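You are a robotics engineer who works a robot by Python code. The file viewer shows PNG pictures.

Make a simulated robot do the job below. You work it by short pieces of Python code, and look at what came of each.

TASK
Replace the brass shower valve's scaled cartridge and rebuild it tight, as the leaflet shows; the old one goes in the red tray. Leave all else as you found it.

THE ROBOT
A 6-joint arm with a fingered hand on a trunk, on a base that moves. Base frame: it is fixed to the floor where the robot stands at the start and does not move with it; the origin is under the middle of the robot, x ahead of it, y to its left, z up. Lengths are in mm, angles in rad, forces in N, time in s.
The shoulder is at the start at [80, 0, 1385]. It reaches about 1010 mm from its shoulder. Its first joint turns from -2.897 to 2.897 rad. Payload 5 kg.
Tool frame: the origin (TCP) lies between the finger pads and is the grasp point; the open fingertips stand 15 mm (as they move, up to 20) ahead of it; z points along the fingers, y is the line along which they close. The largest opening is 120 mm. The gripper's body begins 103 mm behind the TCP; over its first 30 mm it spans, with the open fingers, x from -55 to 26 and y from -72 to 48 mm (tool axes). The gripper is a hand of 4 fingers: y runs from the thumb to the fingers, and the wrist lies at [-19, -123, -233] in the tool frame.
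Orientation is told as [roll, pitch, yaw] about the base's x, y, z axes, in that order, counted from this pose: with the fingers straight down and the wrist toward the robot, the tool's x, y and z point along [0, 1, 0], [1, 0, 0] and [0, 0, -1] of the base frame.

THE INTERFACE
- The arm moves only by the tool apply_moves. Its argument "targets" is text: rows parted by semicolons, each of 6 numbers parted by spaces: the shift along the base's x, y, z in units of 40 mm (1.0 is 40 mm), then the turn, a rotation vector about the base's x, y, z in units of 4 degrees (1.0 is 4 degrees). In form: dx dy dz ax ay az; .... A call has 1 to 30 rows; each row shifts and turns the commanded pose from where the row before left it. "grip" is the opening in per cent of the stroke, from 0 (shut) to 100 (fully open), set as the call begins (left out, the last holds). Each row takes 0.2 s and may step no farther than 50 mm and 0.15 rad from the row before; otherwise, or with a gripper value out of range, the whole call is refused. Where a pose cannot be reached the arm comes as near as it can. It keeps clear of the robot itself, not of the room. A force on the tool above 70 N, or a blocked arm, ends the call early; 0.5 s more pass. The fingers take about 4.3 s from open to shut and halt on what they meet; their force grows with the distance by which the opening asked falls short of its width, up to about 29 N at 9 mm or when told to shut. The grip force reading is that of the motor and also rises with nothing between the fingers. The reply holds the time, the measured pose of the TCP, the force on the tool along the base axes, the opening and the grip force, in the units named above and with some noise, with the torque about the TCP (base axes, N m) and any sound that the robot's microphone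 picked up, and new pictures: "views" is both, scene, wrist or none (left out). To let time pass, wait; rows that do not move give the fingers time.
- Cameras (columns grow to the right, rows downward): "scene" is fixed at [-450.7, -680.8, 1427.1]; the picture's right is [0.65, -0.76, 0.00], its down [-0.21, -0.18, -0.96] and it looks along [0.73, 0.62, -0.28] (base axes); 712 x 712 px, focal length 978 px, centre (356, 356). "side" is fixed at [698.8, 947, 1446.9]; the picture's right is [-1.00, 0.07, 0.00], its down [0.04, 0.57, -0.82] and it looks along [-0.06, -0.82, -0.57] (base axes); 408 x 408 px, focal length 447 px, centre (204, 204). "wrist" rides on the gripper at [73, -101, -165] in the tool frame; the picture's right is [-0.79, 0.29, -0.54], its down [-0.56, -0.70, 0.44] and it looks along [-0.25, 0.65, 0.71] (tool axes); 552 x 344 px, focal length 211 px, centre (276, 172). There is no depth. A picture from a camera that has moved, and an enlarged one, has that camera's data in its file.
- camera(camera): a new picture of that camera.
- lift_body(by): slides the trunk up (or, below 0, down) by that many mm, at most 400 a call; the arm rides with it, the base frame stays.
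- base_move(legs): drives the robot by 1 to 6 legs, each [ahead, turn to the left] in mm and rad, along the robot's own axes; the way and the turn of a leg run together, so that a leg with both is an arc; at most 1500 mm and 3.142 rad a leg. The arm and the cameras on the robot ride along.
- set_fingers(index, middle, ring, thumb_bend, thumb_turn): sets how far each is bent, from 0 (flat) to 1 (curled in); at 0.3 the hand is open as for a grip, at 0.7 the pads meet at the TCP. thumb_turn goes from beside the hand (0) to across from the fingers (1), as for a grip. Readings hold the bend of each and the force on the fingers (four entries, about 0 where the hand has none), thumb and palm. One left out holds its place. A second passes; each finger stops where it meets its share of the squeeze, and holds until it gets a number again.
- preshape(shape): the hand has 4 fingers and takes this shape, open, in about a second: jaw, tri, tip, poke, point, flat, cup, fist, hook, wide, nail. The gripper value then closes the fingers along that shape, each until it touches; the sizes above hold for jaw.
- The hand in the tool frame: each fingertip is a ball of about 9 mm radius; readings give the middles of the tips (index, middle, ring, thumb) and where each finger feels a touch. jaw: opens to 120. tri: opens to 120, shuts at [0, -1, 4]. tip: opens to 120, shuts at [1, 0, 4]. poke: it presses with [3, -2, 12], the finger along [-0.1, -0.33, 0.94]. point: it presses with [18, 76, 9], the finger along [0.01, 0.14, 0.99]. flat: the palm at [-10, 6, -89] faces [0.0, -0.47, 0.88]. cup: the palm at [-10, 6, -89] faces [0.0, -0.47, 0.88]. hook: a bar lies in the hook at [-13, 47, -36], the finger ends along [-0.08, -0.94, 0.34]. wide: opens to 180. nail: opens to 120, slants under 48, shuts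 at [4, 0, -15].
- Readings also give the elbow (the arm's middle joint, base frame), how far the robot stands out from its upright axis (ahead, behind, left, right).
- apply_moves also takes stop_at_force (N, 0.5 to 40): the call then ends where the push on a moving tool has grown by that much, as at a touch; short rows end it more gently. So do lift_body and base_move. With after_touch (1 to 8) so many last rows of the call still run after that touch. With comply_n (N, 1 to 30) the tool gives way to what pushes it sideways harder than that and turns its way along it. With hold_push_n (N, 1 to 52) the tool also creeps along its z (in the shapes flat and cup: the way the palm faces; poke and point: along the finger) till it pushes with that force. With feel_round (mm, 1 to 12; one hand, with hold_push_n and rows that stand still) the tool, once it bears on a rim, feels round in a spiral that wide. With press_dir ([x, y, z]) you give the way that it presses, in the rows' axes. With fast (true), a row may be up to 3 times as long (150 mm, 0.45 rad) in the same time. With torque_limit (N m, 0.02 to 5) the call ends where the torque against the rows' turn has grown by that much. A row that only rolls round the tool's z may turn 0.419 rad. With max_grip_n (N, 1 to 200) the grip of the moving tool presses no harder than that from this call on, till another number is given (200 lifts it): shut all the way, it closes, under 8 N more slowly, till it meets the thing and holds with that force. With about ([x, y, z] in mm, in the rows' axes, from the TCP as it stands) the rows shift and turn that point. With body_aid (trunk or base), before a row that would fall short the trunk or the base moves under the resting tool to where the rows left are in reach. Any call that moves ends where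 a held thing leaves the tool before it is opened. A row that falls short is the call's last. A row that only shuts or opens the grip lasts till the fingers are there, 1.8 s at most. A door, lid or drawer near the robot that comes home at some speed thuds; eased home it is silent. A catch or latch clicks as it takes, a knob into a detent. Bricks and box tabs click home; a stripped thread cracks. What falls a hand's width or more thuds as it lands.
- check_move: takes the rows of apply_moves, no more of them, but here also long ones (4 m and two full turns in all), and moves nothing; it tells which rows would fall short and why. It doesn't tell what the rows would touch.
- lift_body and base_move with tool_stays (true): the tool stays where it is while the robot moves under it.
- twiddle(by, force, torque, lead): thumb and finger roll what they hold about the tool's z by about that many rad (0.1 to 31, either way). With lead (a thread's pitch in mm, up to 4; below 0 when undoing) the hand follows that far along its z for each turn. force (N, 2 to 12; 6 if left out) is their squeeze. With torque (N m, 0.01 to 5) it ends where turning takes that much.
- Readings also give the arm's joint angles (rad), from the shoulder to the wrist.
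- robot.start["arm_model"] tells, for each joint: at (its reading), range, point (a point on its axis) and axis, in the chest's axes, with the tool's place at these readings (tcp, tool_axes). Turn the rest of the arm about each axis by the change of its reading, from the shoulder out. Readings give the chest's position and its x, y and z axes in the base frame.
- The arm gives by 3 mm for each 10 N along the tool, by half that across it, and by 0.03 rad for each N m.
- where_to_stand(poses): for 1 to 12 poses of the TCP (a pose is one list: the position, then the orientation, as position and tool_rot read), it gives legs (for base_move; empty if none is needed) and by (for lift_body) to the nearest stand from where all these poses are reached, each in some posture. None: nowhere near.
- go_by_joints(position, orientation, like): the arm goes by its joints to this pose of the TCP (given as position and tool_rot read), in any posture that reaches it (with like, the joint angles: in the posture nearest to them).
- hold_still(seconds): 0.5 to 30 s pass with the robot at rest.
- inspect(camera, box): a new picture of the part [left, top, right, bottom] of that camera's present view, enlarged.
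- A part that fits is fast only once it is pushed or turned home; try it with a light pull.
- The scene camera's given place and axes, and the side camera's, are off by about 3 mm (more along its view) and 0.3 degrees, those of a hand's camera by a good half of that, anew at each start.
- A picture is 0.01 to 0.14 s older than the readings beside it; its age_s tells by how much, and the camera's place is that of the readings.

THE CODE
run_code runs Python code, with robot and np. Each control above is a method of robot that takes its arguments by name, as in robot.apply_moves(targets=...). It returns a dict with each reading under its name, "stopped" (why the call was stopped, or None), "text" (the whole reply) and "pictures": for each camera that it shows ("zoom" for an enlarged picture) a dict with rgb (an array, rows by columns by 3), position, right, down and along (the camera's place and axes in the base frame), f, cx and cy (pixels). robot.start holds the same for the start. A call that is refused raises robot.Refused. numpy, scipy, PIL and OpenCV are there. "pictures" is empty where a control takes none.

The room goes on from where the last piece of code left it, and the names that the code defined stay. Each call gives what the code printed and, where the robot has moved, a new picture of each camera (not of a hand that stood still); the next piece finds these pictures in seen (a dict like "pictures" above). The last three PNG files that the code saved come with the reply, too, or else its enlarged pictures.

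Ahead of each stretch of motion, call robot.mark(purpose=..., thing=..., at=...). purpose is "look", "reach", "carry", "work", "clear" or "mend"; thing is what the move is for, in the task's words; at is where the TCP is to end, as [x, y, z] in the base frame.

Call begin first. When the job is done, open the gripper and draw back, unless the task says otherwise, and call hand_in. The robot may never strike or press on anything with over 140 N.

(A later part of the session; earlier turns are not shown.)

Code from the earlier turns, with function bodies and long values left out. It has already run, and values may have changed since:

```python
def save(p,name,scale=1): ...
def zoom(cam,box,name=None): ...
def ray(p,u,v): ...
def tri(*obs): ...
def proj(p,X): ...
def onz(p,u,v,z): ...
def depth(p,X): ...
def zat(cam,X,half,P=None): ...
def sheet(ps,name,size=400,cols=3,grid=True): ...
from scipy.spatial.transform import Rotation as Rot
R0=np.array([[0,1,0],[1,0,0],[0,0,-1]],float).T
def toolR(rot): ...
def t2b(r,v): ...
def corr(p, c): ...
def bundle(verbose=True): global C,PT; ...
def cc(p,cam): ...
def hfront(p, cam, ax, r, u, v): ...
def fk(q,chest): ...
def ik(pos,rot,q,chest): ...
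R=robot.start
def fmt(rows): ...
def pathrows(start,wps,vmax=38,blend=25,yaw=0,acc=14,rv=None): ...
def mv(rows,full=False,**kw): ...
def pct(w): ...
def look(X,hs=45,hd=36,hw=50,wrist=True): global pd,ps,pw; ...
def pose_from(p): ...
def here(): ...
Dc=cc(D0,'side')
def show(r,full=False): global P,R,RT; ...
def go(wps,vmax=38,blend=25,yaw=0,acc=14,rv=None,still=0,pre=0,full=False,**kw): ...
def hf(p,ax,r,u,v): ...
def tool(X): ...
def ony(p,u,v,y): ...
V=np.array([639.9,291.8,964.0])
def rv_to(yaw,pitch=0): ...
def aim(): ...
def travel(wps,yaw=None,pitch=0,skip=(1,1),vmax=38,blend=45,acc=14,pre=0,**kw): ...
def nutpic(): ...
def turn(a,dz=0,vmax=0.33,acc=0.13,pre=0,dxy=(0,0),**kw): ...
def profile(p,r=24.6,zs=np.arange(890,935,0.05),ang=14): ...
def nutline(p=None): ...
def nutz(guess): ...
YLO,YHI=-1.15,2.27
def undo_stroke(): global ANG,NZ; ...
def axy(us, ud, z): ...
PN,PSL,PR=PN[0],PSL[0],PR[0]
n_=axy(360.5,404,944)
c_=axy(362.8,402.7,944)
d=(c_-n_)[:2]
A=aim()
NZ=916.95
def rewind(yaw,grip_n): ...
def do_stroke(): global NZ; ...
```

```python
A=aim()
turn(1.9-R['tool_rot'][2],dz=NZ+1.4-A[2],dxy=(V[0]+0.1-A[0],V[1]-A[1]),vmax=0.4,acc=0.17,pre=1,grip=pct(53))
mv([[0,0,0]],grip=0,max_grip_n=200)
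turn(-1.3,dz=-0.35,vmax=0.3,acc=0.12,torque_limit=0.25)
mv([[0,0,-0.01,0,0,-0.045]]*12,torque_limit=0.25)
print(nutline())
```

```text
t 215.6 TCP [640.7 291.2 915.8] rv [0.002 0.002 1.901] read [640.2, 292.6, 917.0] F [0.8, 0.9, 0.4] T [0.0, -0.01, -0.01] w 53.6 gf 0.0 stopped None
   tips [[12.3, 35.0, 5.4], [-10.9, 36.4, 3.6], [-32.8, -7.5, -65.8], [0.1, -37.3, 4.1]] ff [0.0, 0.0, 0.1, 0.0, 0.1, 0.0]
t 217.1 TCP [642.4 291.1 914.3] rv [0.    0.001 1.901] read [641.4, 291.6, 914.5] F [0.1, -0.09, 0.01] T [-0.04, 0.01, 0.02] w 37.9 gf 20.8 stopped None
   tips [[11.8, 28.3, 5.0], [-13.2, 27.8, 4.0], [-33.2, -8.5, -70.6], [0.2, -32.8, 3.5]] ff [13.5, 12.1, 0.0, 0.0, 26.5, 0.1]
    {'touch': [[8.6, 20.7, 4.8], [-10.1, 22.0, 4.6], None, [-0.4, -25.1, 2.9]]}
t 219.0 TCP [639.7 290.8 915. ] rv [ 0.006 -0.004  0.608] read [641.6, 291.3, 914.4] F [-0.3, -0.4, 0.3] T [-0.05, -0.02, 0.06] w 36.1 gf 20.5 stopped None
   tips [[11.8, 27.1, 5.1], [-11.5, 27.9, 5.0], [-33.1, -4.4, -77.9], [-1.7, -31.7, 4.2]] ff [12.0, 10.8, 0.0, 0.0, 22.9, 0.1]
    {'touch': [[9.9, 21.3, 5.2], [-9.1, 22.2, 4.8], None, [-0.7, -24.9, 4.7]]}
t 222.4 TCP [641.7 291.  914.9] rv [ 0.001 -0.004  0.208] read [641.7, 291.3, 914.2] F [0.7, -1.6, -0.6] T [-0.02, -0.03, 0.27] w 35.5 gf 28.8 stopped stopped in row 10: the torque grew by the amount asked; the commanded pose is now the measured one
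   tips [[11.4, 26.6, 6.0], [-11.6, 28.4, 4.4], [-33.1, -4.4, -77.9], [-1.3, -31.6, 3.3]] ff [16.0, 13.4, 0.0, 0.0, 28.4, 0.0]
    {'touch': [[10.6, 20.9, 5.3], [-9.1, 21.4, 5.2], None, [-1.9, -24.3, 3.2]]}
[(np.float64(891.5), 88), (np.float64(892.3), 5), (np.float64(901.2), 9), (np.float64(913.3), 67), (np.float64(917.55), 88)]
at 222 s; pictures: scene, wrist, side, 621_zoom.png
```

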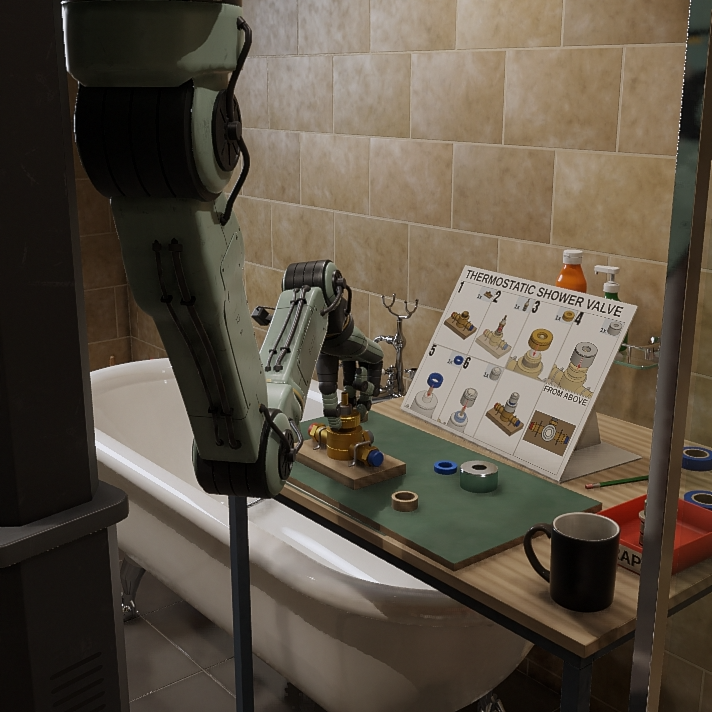

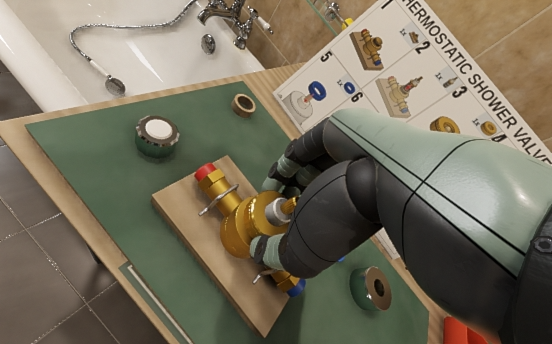

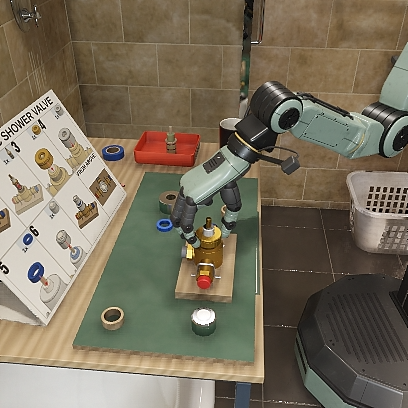

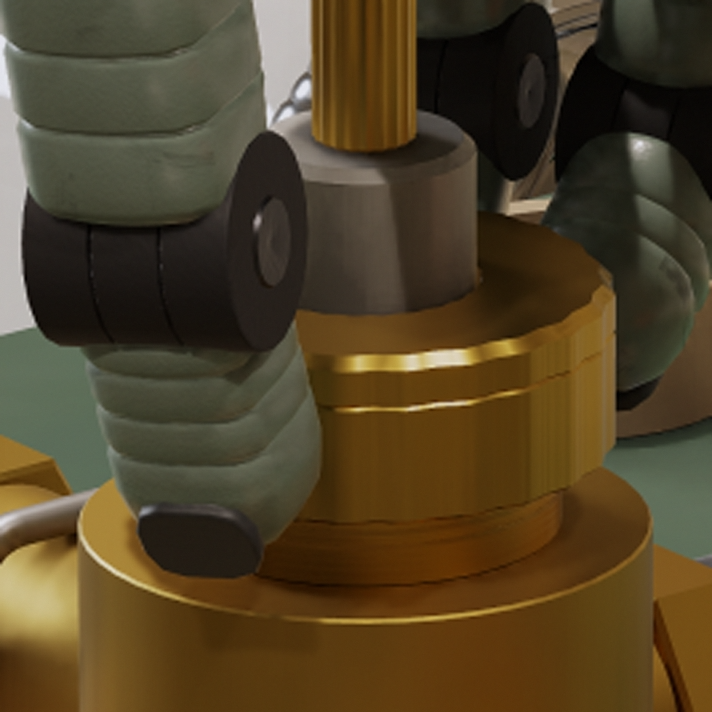

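```python
sp_=[zat('side',[640,292,915],17,Dc)]
for a in (0.12,0.07,0.05,0.04,0.04):
    mv([[0,0,0,0,0,-a/2]]*2,torque_limit=0.3)
    sp_.append(zat('side',[640,292,915],17,Dc))
    if R['ft_torque'][2]>=0.49 or 'heard' in R or R['stopped']: break
print(nutline())
sheet(sp_,'a.png',400,3)
```

```text
t 223.1 TCP [640.3 291.1 914.7] rv [ 0.006 -0.003  0.09 ] read [641.7, 291.0, 914.2] F [-0.8, -0.8, -0.8] T [-0.03, 0.01, 0.36] w 35.5 gf 28.8 stopped None
   tips [[11.4, 26.6, 6.0], [-11.6, 28.4, 4.4], [-33.1, -4.4, -77.9], [-1.3, -31.6, 3.3]] ff [16.3, 13.1, 0.0, 0.1, 28.3, 0.0]
    {'touch': [[10.1, 21.3, 5.4], [-7.8, 21.9, 5.2], None, [-1.3, -24.8, 3.0]]}
t 223.9 TCP [640.4 292.  914.6] rv [ 0.007 -0.006  0.027] read [641.7, 291.1, 914.2] F [-0.1, -1.1, 0.0] T [-0.01, 0.04, 0.39] w 35.4 gf 28.8 stopped None
   tips [[11.8, 27.0, 6.1], [-11.6, 28.4, 4.4], [-33.1, -4.4, -77.9], [-1.5, -32.7, 2.8]] ff [16.1, 13.0, 0.1, 0.0, 28.3, 0.0]
    {'touch': [[9.8, 21.2, 5.3], [-8.2, 22.3, 5.3], None, [-0.8, -25.1, 3.0]]}
t 224.6 TCP [640.4 292.5 914.2] rv [ 0.007 -0.005 -0.021] read [641.4, 291.8, 914.1] F [-0.6, 1.9, -0.3] T [0.01, 0.0, 0.61] w 35.5 gf 29.0 stopped None
   tips [[11.8, 27.0, 6.1], [-12.9, 28.4, 4.9], [-33.1, -4.4, -77.9], [-1.5, -32.7, 2.8]] ff [16.1, 11.7, 0.0, 0.0, 27.8, 0.0]
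    {'touch': [[10.0, 21.3, 4.3], [-10.0, 22.2, 5.4], None, [-2.0, -25.2, 3.0]]}
[(np.float64(891.5), 73), (np.float64(900.05), 6), (np.float64(901.15), 13), (np.float64(913.3), 64), (np.float64(918.5), 107)]
at 225 s; pictures: scene, wrist, side, a.png
```

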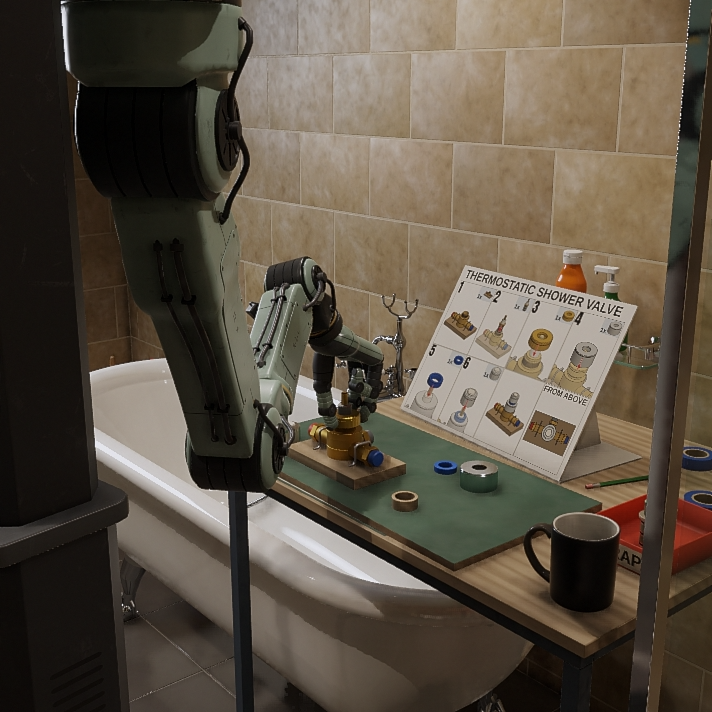

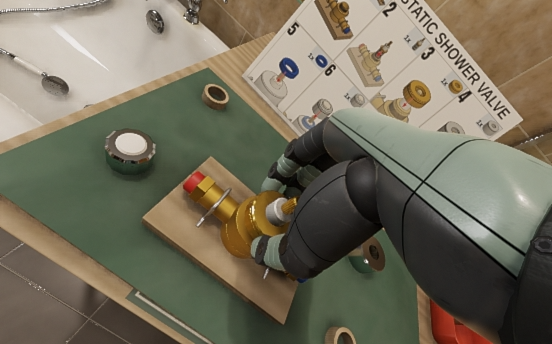

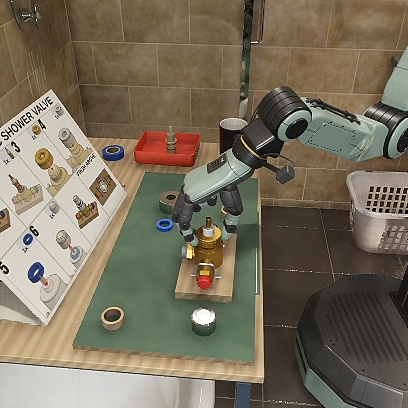

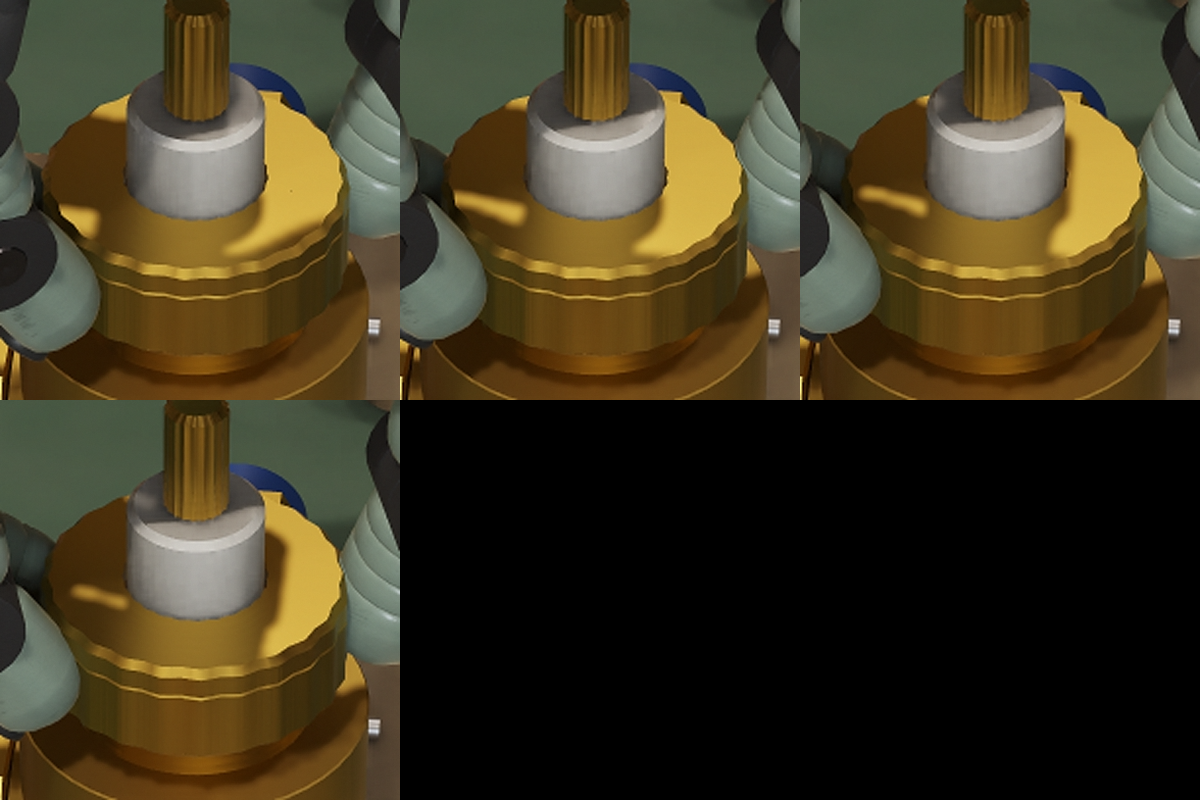

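```python
robot.mark(purpose='clear',thing='brass nut',at=[640,292,985])
mv([[0,0,0]],grip=pct(54))
A=aim()
robot.mark(purpose='reach',thing='chrome sleeve',at=[710.8,81.7,852])
travel([[A[0],A[1],992],[710.8,81.7,980],[710.8,81.7,852]],yaw=0,skip=(2,1),blend=28,vmax=38,grip=pct(66))
look([710,82,850],40,30)
```

```text
t 226.1 TCP [639.8 292.6 914.7] rv [ 0.006 -0.006 -0.037] read [641.8, 291.3, 914.0] F [0.08, 0.21, 0.08] T [0.02, -0.03, 0.02] w 53.8 gf 0.1 stopped None
   tips [[12.0, 36.2, 5.3], [-12.2, 36.2, 4.7], [-33.3, -8.2, -65.7], [0.4, -37.5, 3.2]] ff [0.0, 0.1, 0.0, 0.0, 0.1, 0.0]
t 229.3 TCP [711.6  82.9 851. ] rv [ 0.002  0.004 -0.002] read [711.3, 83.9, 851.1] F [-0.3, 0.2, -0.8] T [0.0, 0.03, 0.01] w 64.8 gf 0.1 stopped None
   tips [[12.4, 42.0, 5.3], [-11.8, 41.5, 4.2], [-33.0, -9.3, -65.6], [0.4, -42.5, 2.7]] ff [0.1, 0.0, 0.0, 0.1, 0.1, 0.0]
at 229 s; pictures: scene, wrist, side, a.png, b.png, c.png
```

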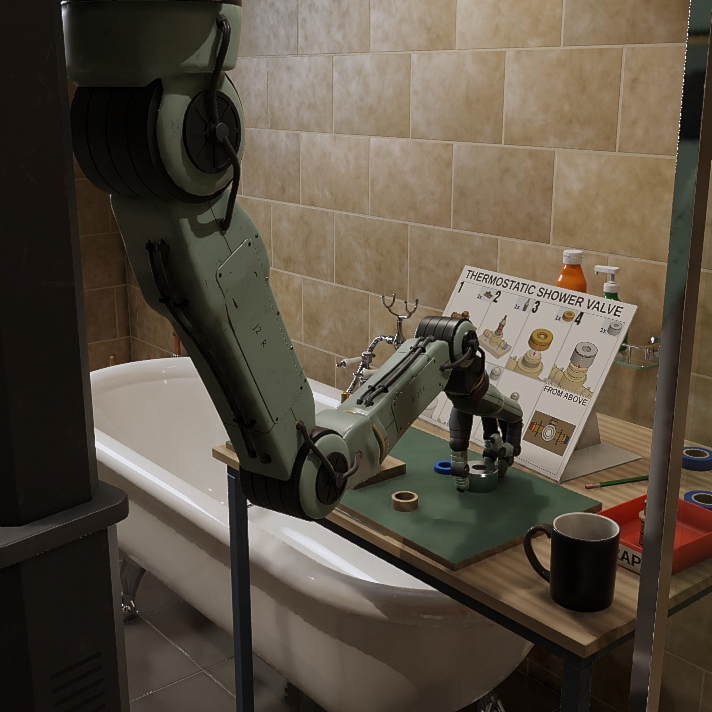

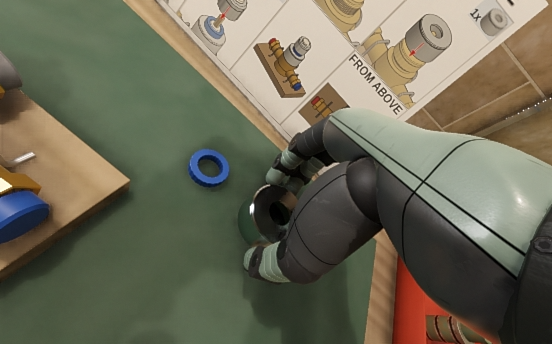

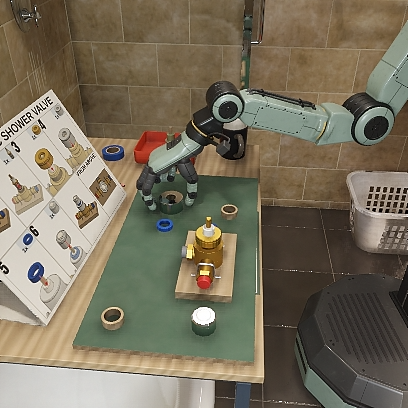

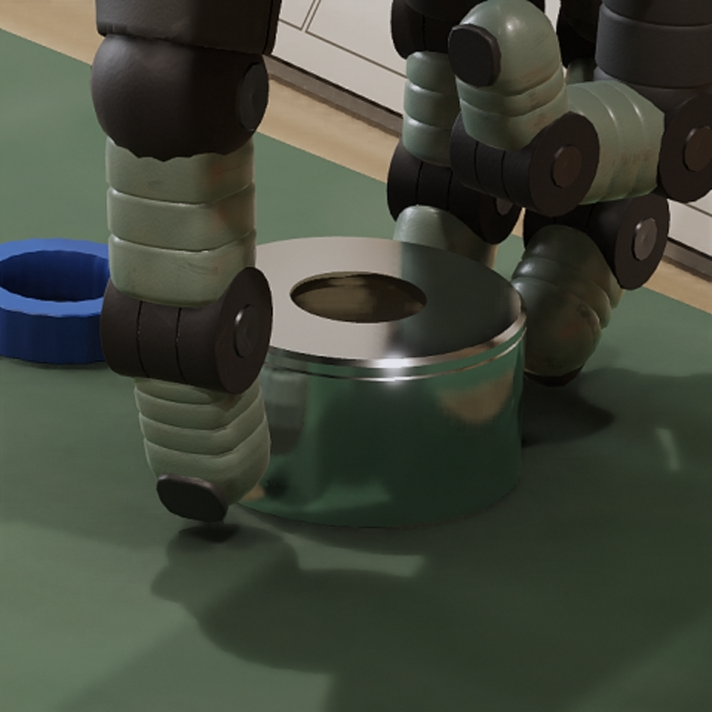

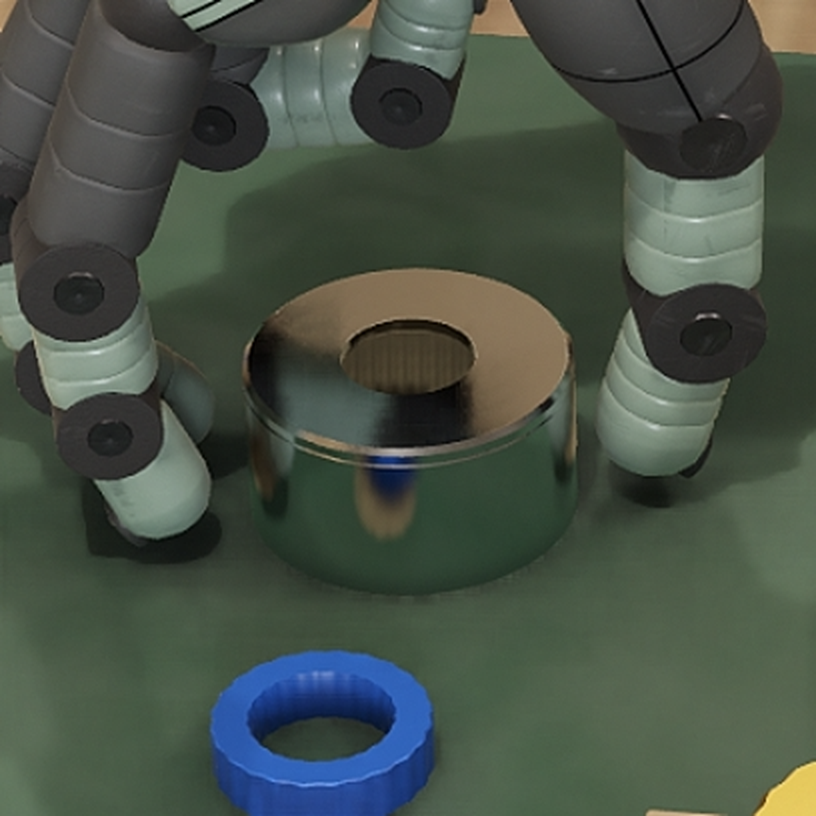

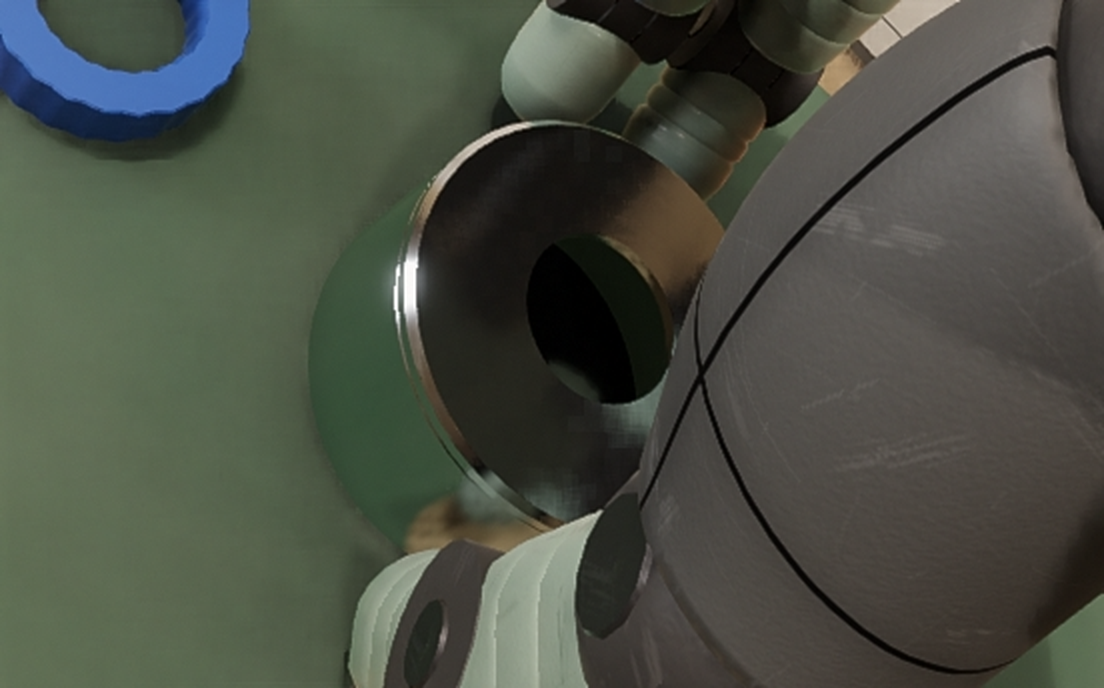

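```python
mv([[0,0,0]],grip=0,max_grip_n=18)
assert R['gripper_force']>12 and 43<R['width']<53
tp=np.array(R['fingertips']);ym=(tp[0,1]+tp[1,1])/2;D=ym-tp[3,1];r_=(D*D+11.4**2)/(2*D);yc=tp[3,1]+r_;print('centre in hand',yc)
A=aim()
T=np.array([640.1-yc,291.5,A[2]+93.5])
robot.mark(purpose='carry',thing='chrome sleeve',at=[T[0],T[1],914.5])
travel([[A[0],A[1],985],[T[0],T[1],1002],T],blend=24,vmax=34,acc=9)
look([640,292,925],36,30)
```

```text
t 231.0 TCP [711.5  82.8 851.1] rv [ 0.002  0.003 -0.002] read [711.3, 83.8, 851.2] F [-0.05, 0.23, 0.2] T [0.01, -0.04, -0.02] w 46.7 gf 18.2 stopped None
   tips [[11.7, 30.0, 4.9], [-11.3, 32.0, 4.4], [-33.4, -7.9, -72.1], [-1.1, -37.1, 2.9]] ff [8.5, 8.4, 0.0, 0.0, 17.0, 0.1]
    {'touch': [[10.0, 24.3, 5.0], [-9.2, 25.9, 3.7], None, [-0.9, -30.8, 2.4]]}
centre in hand -2.0958149779735677
t 234.5 TCP [640.7 291.9 944. ] rv [ 0.     0.005 -0.001] read [642.2, 292.7, 945.8] F [0.4, 0.2, -0.7] T [0.02, -0.01, -0.02] w 46.3 gf 17.6 stopped None
   tips [[12.1, 31.5, 5.1], [-11.3, 32.0, 4.4], [-33.2, -4.6, -77.6], [0.7, -36.5, 2.7]] ff [9.0, 8.3, 0.1, 0.1, 17.6, 0.0]
    {'touch': [[9.8, 25.1, 5.3], [-8.3, 26.5, 3.8], None, [0.5, -30.2, 3.2]]}
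at 235 s; pictures: scene, wrist, side, a.png, b.png, c.png
```

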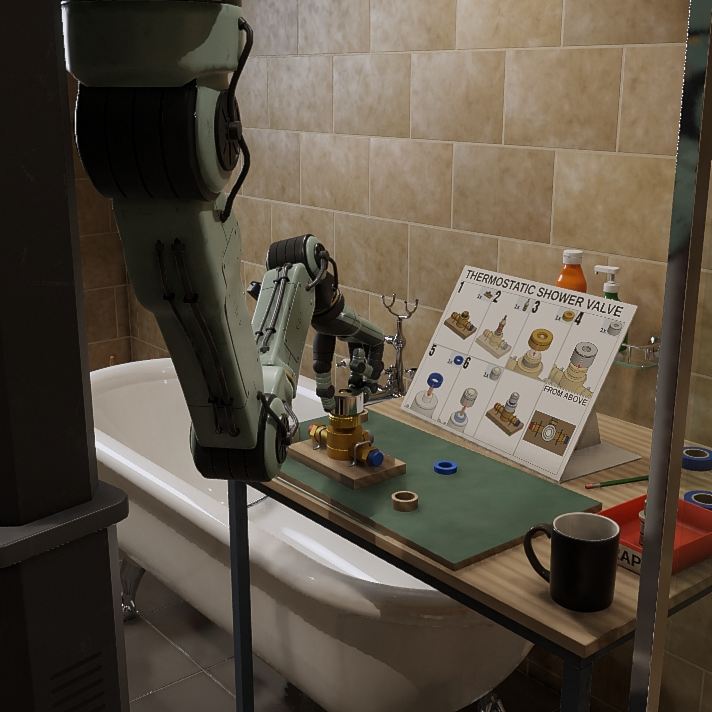

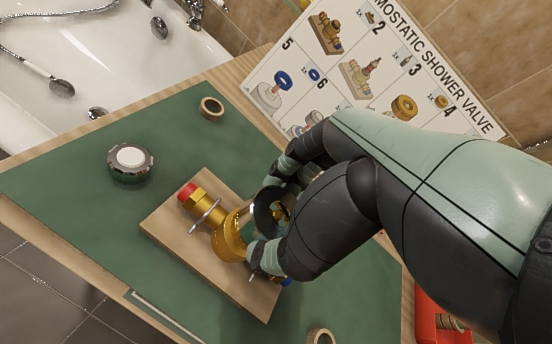

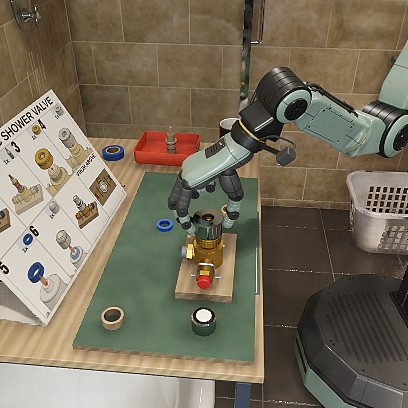

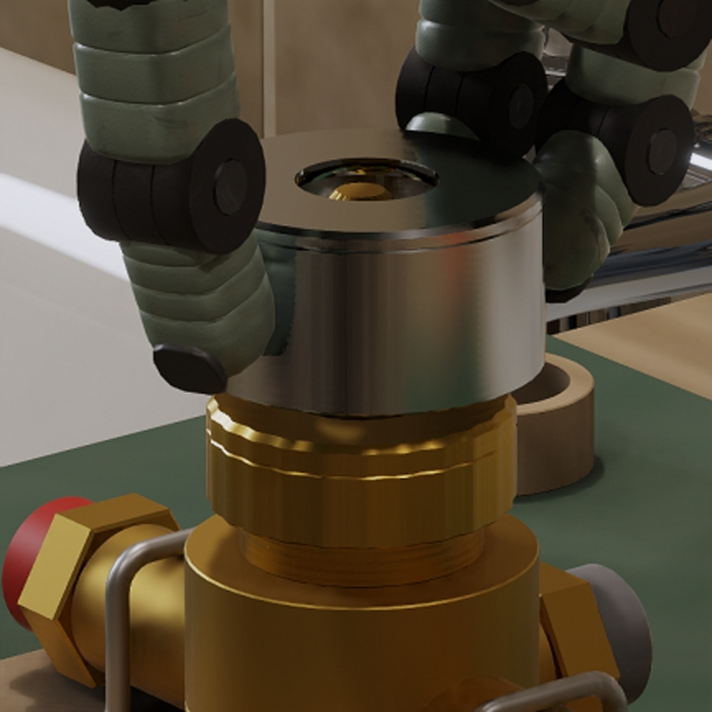

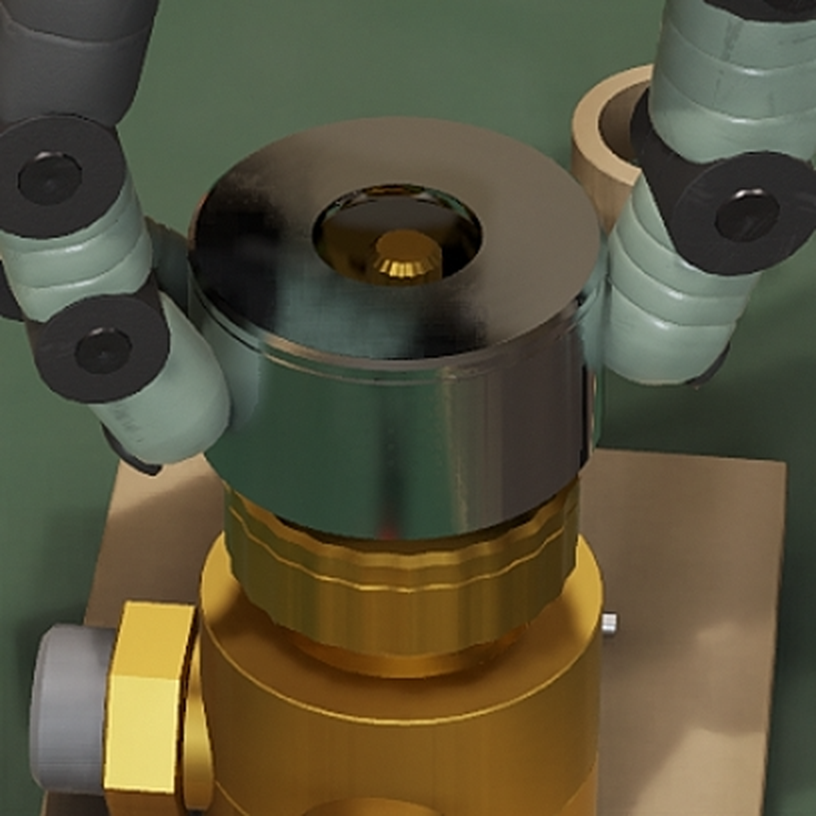

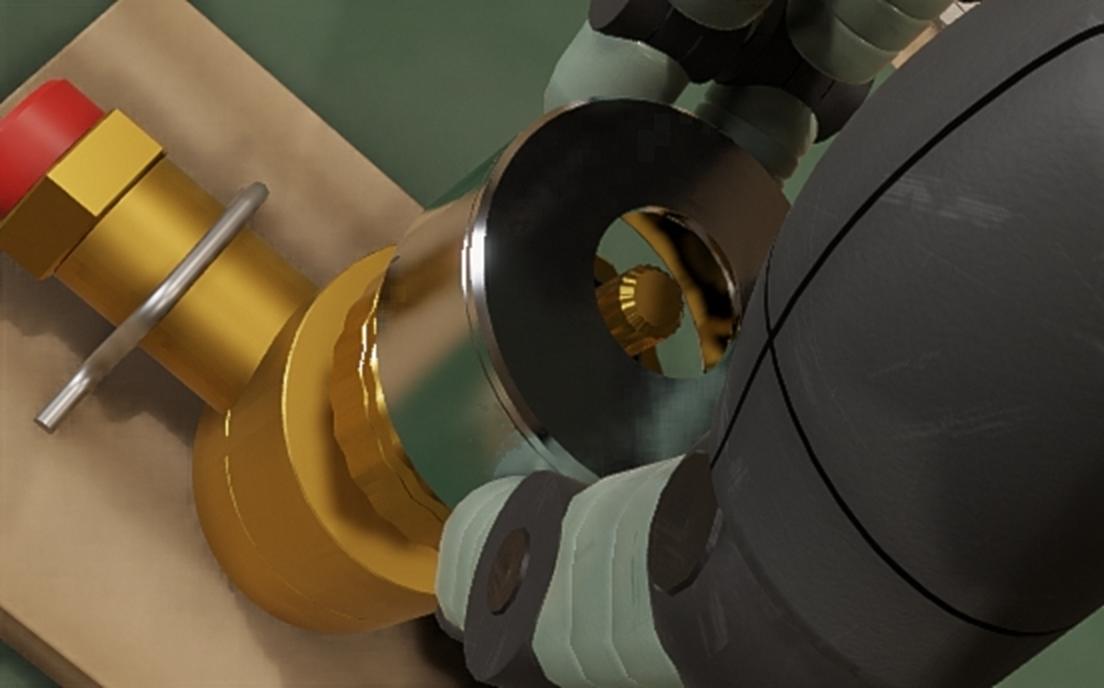

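```python
s_=axy(367,398,954.5);b_=axy(362,402,915);print(s_,b_,tri((ps,367,179),(pd,398,235)))
VB=b_[:2].copy();d=(b_-s_)[:2]
robot.mark(purpose='work',thing='chrome sleeve',at=[641,291.6,913.5])
mv([[d[0],d[1],-2]]+[[0,0,-3.5]]*7+[[0,0,-1.5]]*7,stop_at_force=9)
print(aim())
look([640,292,925],36,30,wrist=False)
```

```text
[640.929 290.925 954.5  ] [640.131 291.489 915.   ] (array([640.881, 290.878, 954.901]), [0.03, 0.03])
t 237.7 TCP [641.9 293.1 911.5] rv [ 0.001  0.    -0.001] read [641.3, 292.4, 913.6] F [1.1, 0.7, 6.6] T [0.0, 0.08, 0.01] w 46.8 gf 17.9 stopped None
   tips [[12.0, 29.8, 5.7], [-11.3, 32.0, 4.4], [-33.2, -4.6, -77.6], [-0.9, -36.3, 3.0]] ff [10.1, 8.8, 0.0, 0.0, 18.0, 0.1]
    {'touch': [[9.8, 23.9, 4.8], [-9.0, 24.5, 3.8], None, [-1.1, -30.0, 2.9]], 'heard': 'snap'}
[641.25  292.054 909.095]
at 238 s; pictures: scene, wrist, side, a.png, b.png
```

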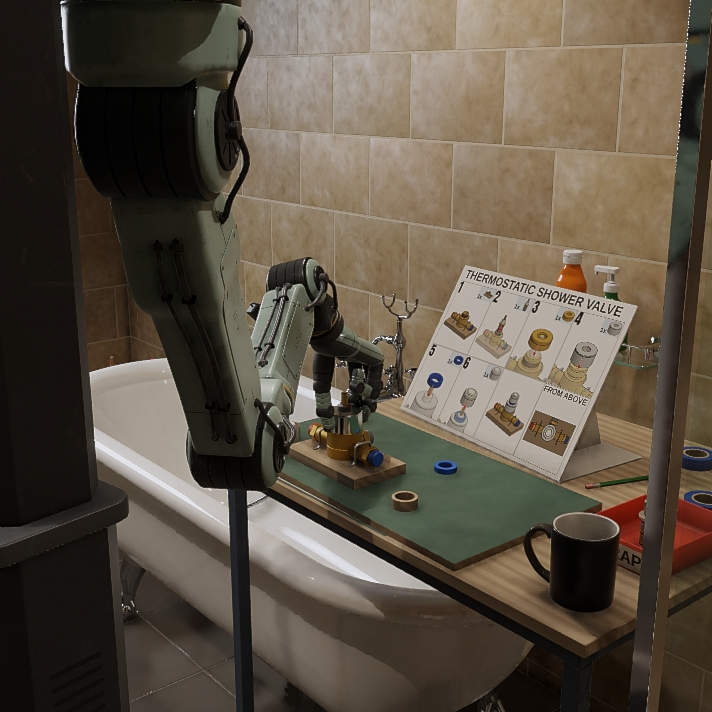

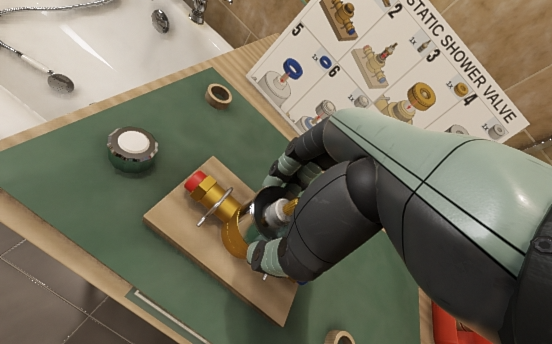

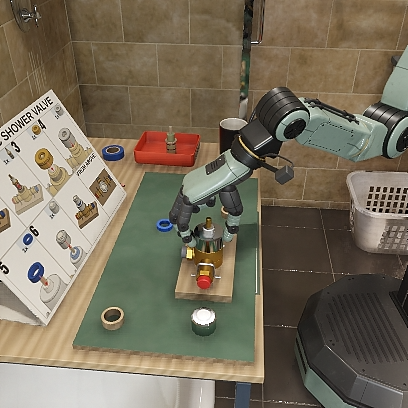

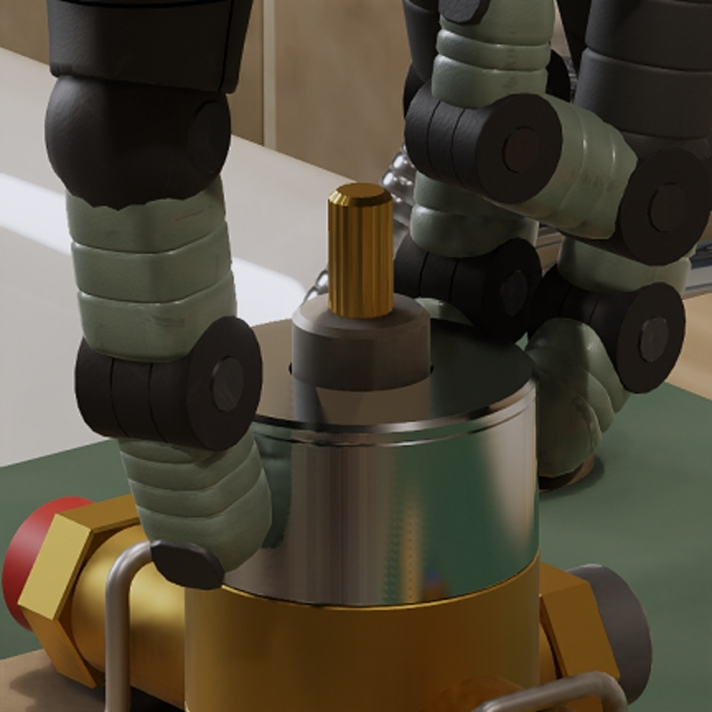

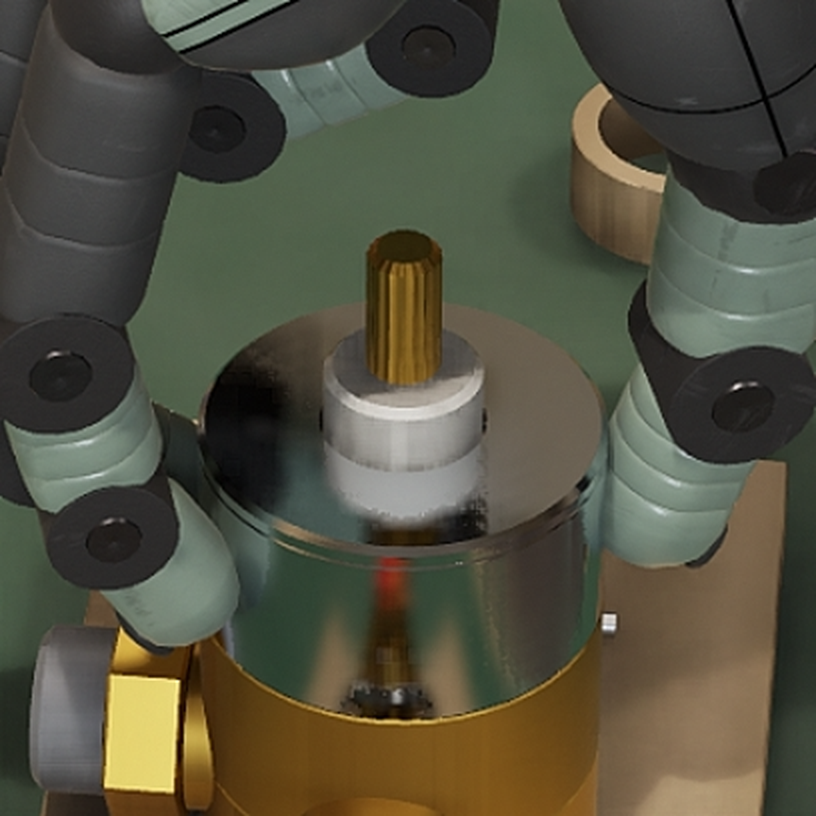

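```python
c0=nutpic()
mv([[0,0,2.6],[0,0,2.4],[0,0,0],[0,0,0]])
sheet([c0,nutpic()],'a.png',500,2)
```

```text
t 238.7 TCP [640.5 292.5 913.4] rv [ 0.001  0.005 -0.002] read [641.2, 292.3, 914.0] F [2.42, 1.66, 1.03] T [0.01, 0.0, 0.03] w 46.4 gf 18.3 stopped None
   tips [[12.0, 29.8, 5.7], [-11.3, 32.0, 4.4], [-33.2, -4.6, -77.6], [-1.0, -37.1, 4.7]] ff [10.3, 9.2, 0.0, 0.0, 16.9, 0.0]
    {'touch': [[10.0, 25.5, 5.6], [-8.6, 26.5, 3.6], None, [-1.8, -30.2, 2.9]]}
at 239 s; pictures: scene, wrist, side, a.png
```

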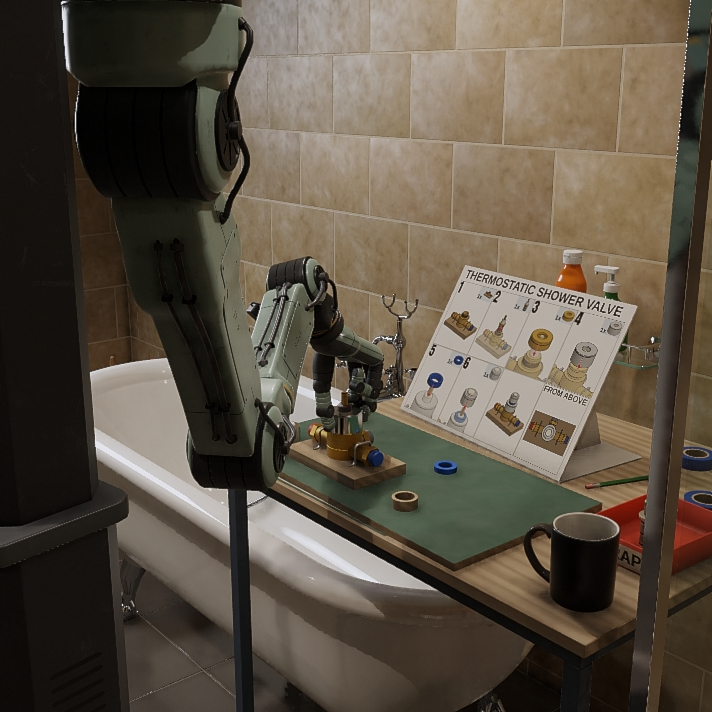

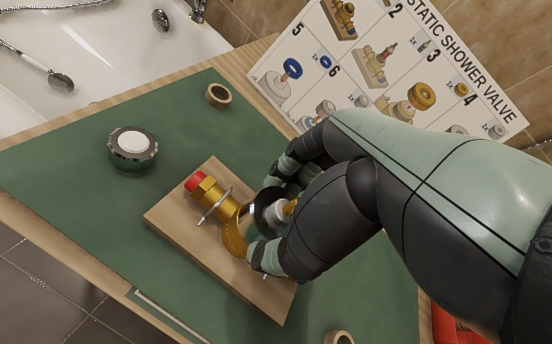

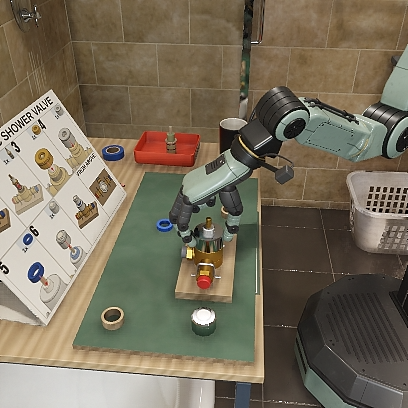

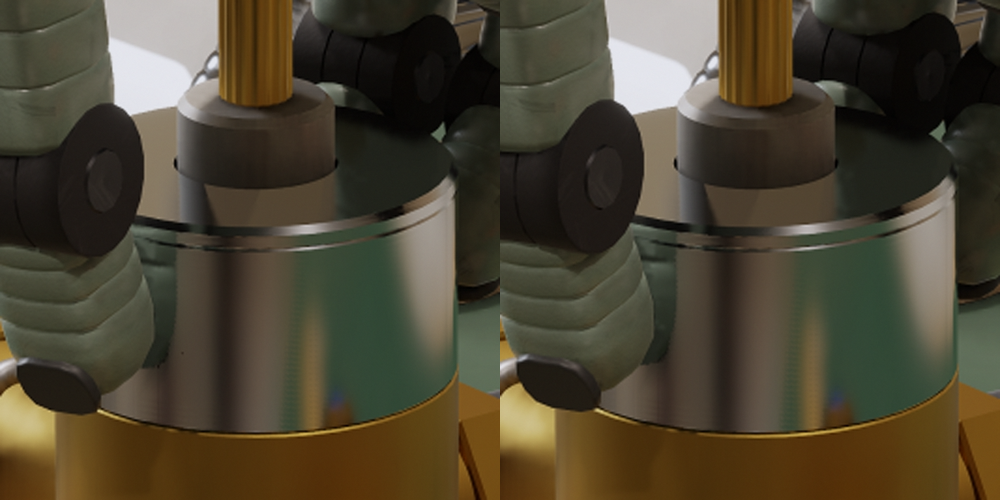

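```python
mv([[0.3,0.3,2.0],[0,0,0],[0,0,0]])
c1=nutpic()
held='heard' not in R
if held:
    robot.mark(purpose='clear',thing='chrome sleeve',at=[641,292,985])
    mv([[0,0,0]],grip=pct(62))
    held='heard' not in R
if held:
    A=aim()
    RP=-0.045
    rel=Rot.from_euler('y',RP).apply(R0@np.array([3.4,-0.7,-16]))
    T=np.r_[PR[:2]-rel[:2]+[0.3,0],880]
    robot.mark(purpose='reach',thing='blue ring',at=[T[0],T[1],824.5])
    travel([[A[0],A[1],992],[T[0],T[1],975],T],yaw=0,pitch=RP,skip=(3,1),blend=28,vmax=38)
    show(robot.preshape(shape='nail'))
    travel([[T[0],T[1],858]],vmax=2.2,acc=2,grip=pct(44))
    look([726,155,850],36,30,wrist=False)
sheet([c0,c1],'c.png',500,2)
```

```text
t 239.4 TCP [640.6 292.5 913.8] rv [-0.     0.006 -0.001] read [641.6, 292.2, 913.8] F [1.3, 0.46, -2.62] T [-0.04, -0.02, 0.04] w 46.2 gf 17.9 stopped None
   tips [[12.0, 29.8, 5.7], [-11.3, 32.0, 4.4], [-33.2, -4.6, -77.6], [-0.3, -37.4, 4.1]] ff [9.4, 8.4, 0.0, 0.1, 17.0, 0.1]
    {'touch': [[10.5, 23.8, 4.8], [-8.9, 25.3, 3.3], None, [-0.3, -30.1, 3.6]]}
t 240.9 TCP [640.9 291.9 915.3] rv [ 0.002  0.004 -0.003] read [642.4, 292.7, 915.9] F [0.39, 0.12, -1.03] T [-0.01, 0.0, -0.04] w 61.9 gf 0.0 stopped None
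   tips [[11.1, 39.9, 5.1], [-11.7, 40.5, 5.1], [-32.8, -7.8, -67.2], [-0.8, -41.3, 3.2]] ff [0.0, 0.1, 0.1, 0.1, 0.1, 0.1]
t 243.7 TCP [727.1 151.9 878.9] rv [-0.001 -0.042  0.005] read [727.8, 152.4, 879.3] F [-0.2, -0.3, -0.4] T [-0.01, 0.02, -0.03] w 61.7 gf 0.0 stopped None
   tips [[11.1, 39.9, 5.1], [-11.7, 40.5, 5.1], [-33.3, -7.6, -65.9], [0.8, -40.4, 3.2]] ff [0.1, 0.0, 0.0, 0.0, 0.0, 0.0]
t 244.6 TCP [727.  151.8 879.1] rv [-0.001 -0.042  0.004] read [727.7, 152.3, 879.4] F [-0.1, -0.2, -0.6] T [0.01, 0.02, 0.0] w 112.1 gf 0.0 stopped None
   tips [[0.6, 66.3, 3.7], [-12.1, -4.0, -54.3], [-33.3, -7.6, -65.9], [0.1, -69.9, 2.2]] ff [0.0, 0.0, 0.0, 0.0, 0.1, 0.0]
t 247.2 TCP [727.  150.9 856.5] rv [-0.003 -0.044  0.003] read [728.3, 150.6, 858.9] F [-0.2, 0.2, 0.3] T [0.01, -0.01, 0.03] w 43.1 gf 0.1 stopped None
   tips [[2.4, 31.3, -14.6], [-11.9, -3.9, -55.9], [-33.3, -7.6, -65.9], [3.1, -32.1, -16.2]] ff [0.1, 0.1, 0.1, 0.0, 0.0, 0.0]
at 247 s; pictures: scene, wrist, side, a.png, b.png, c.png
```

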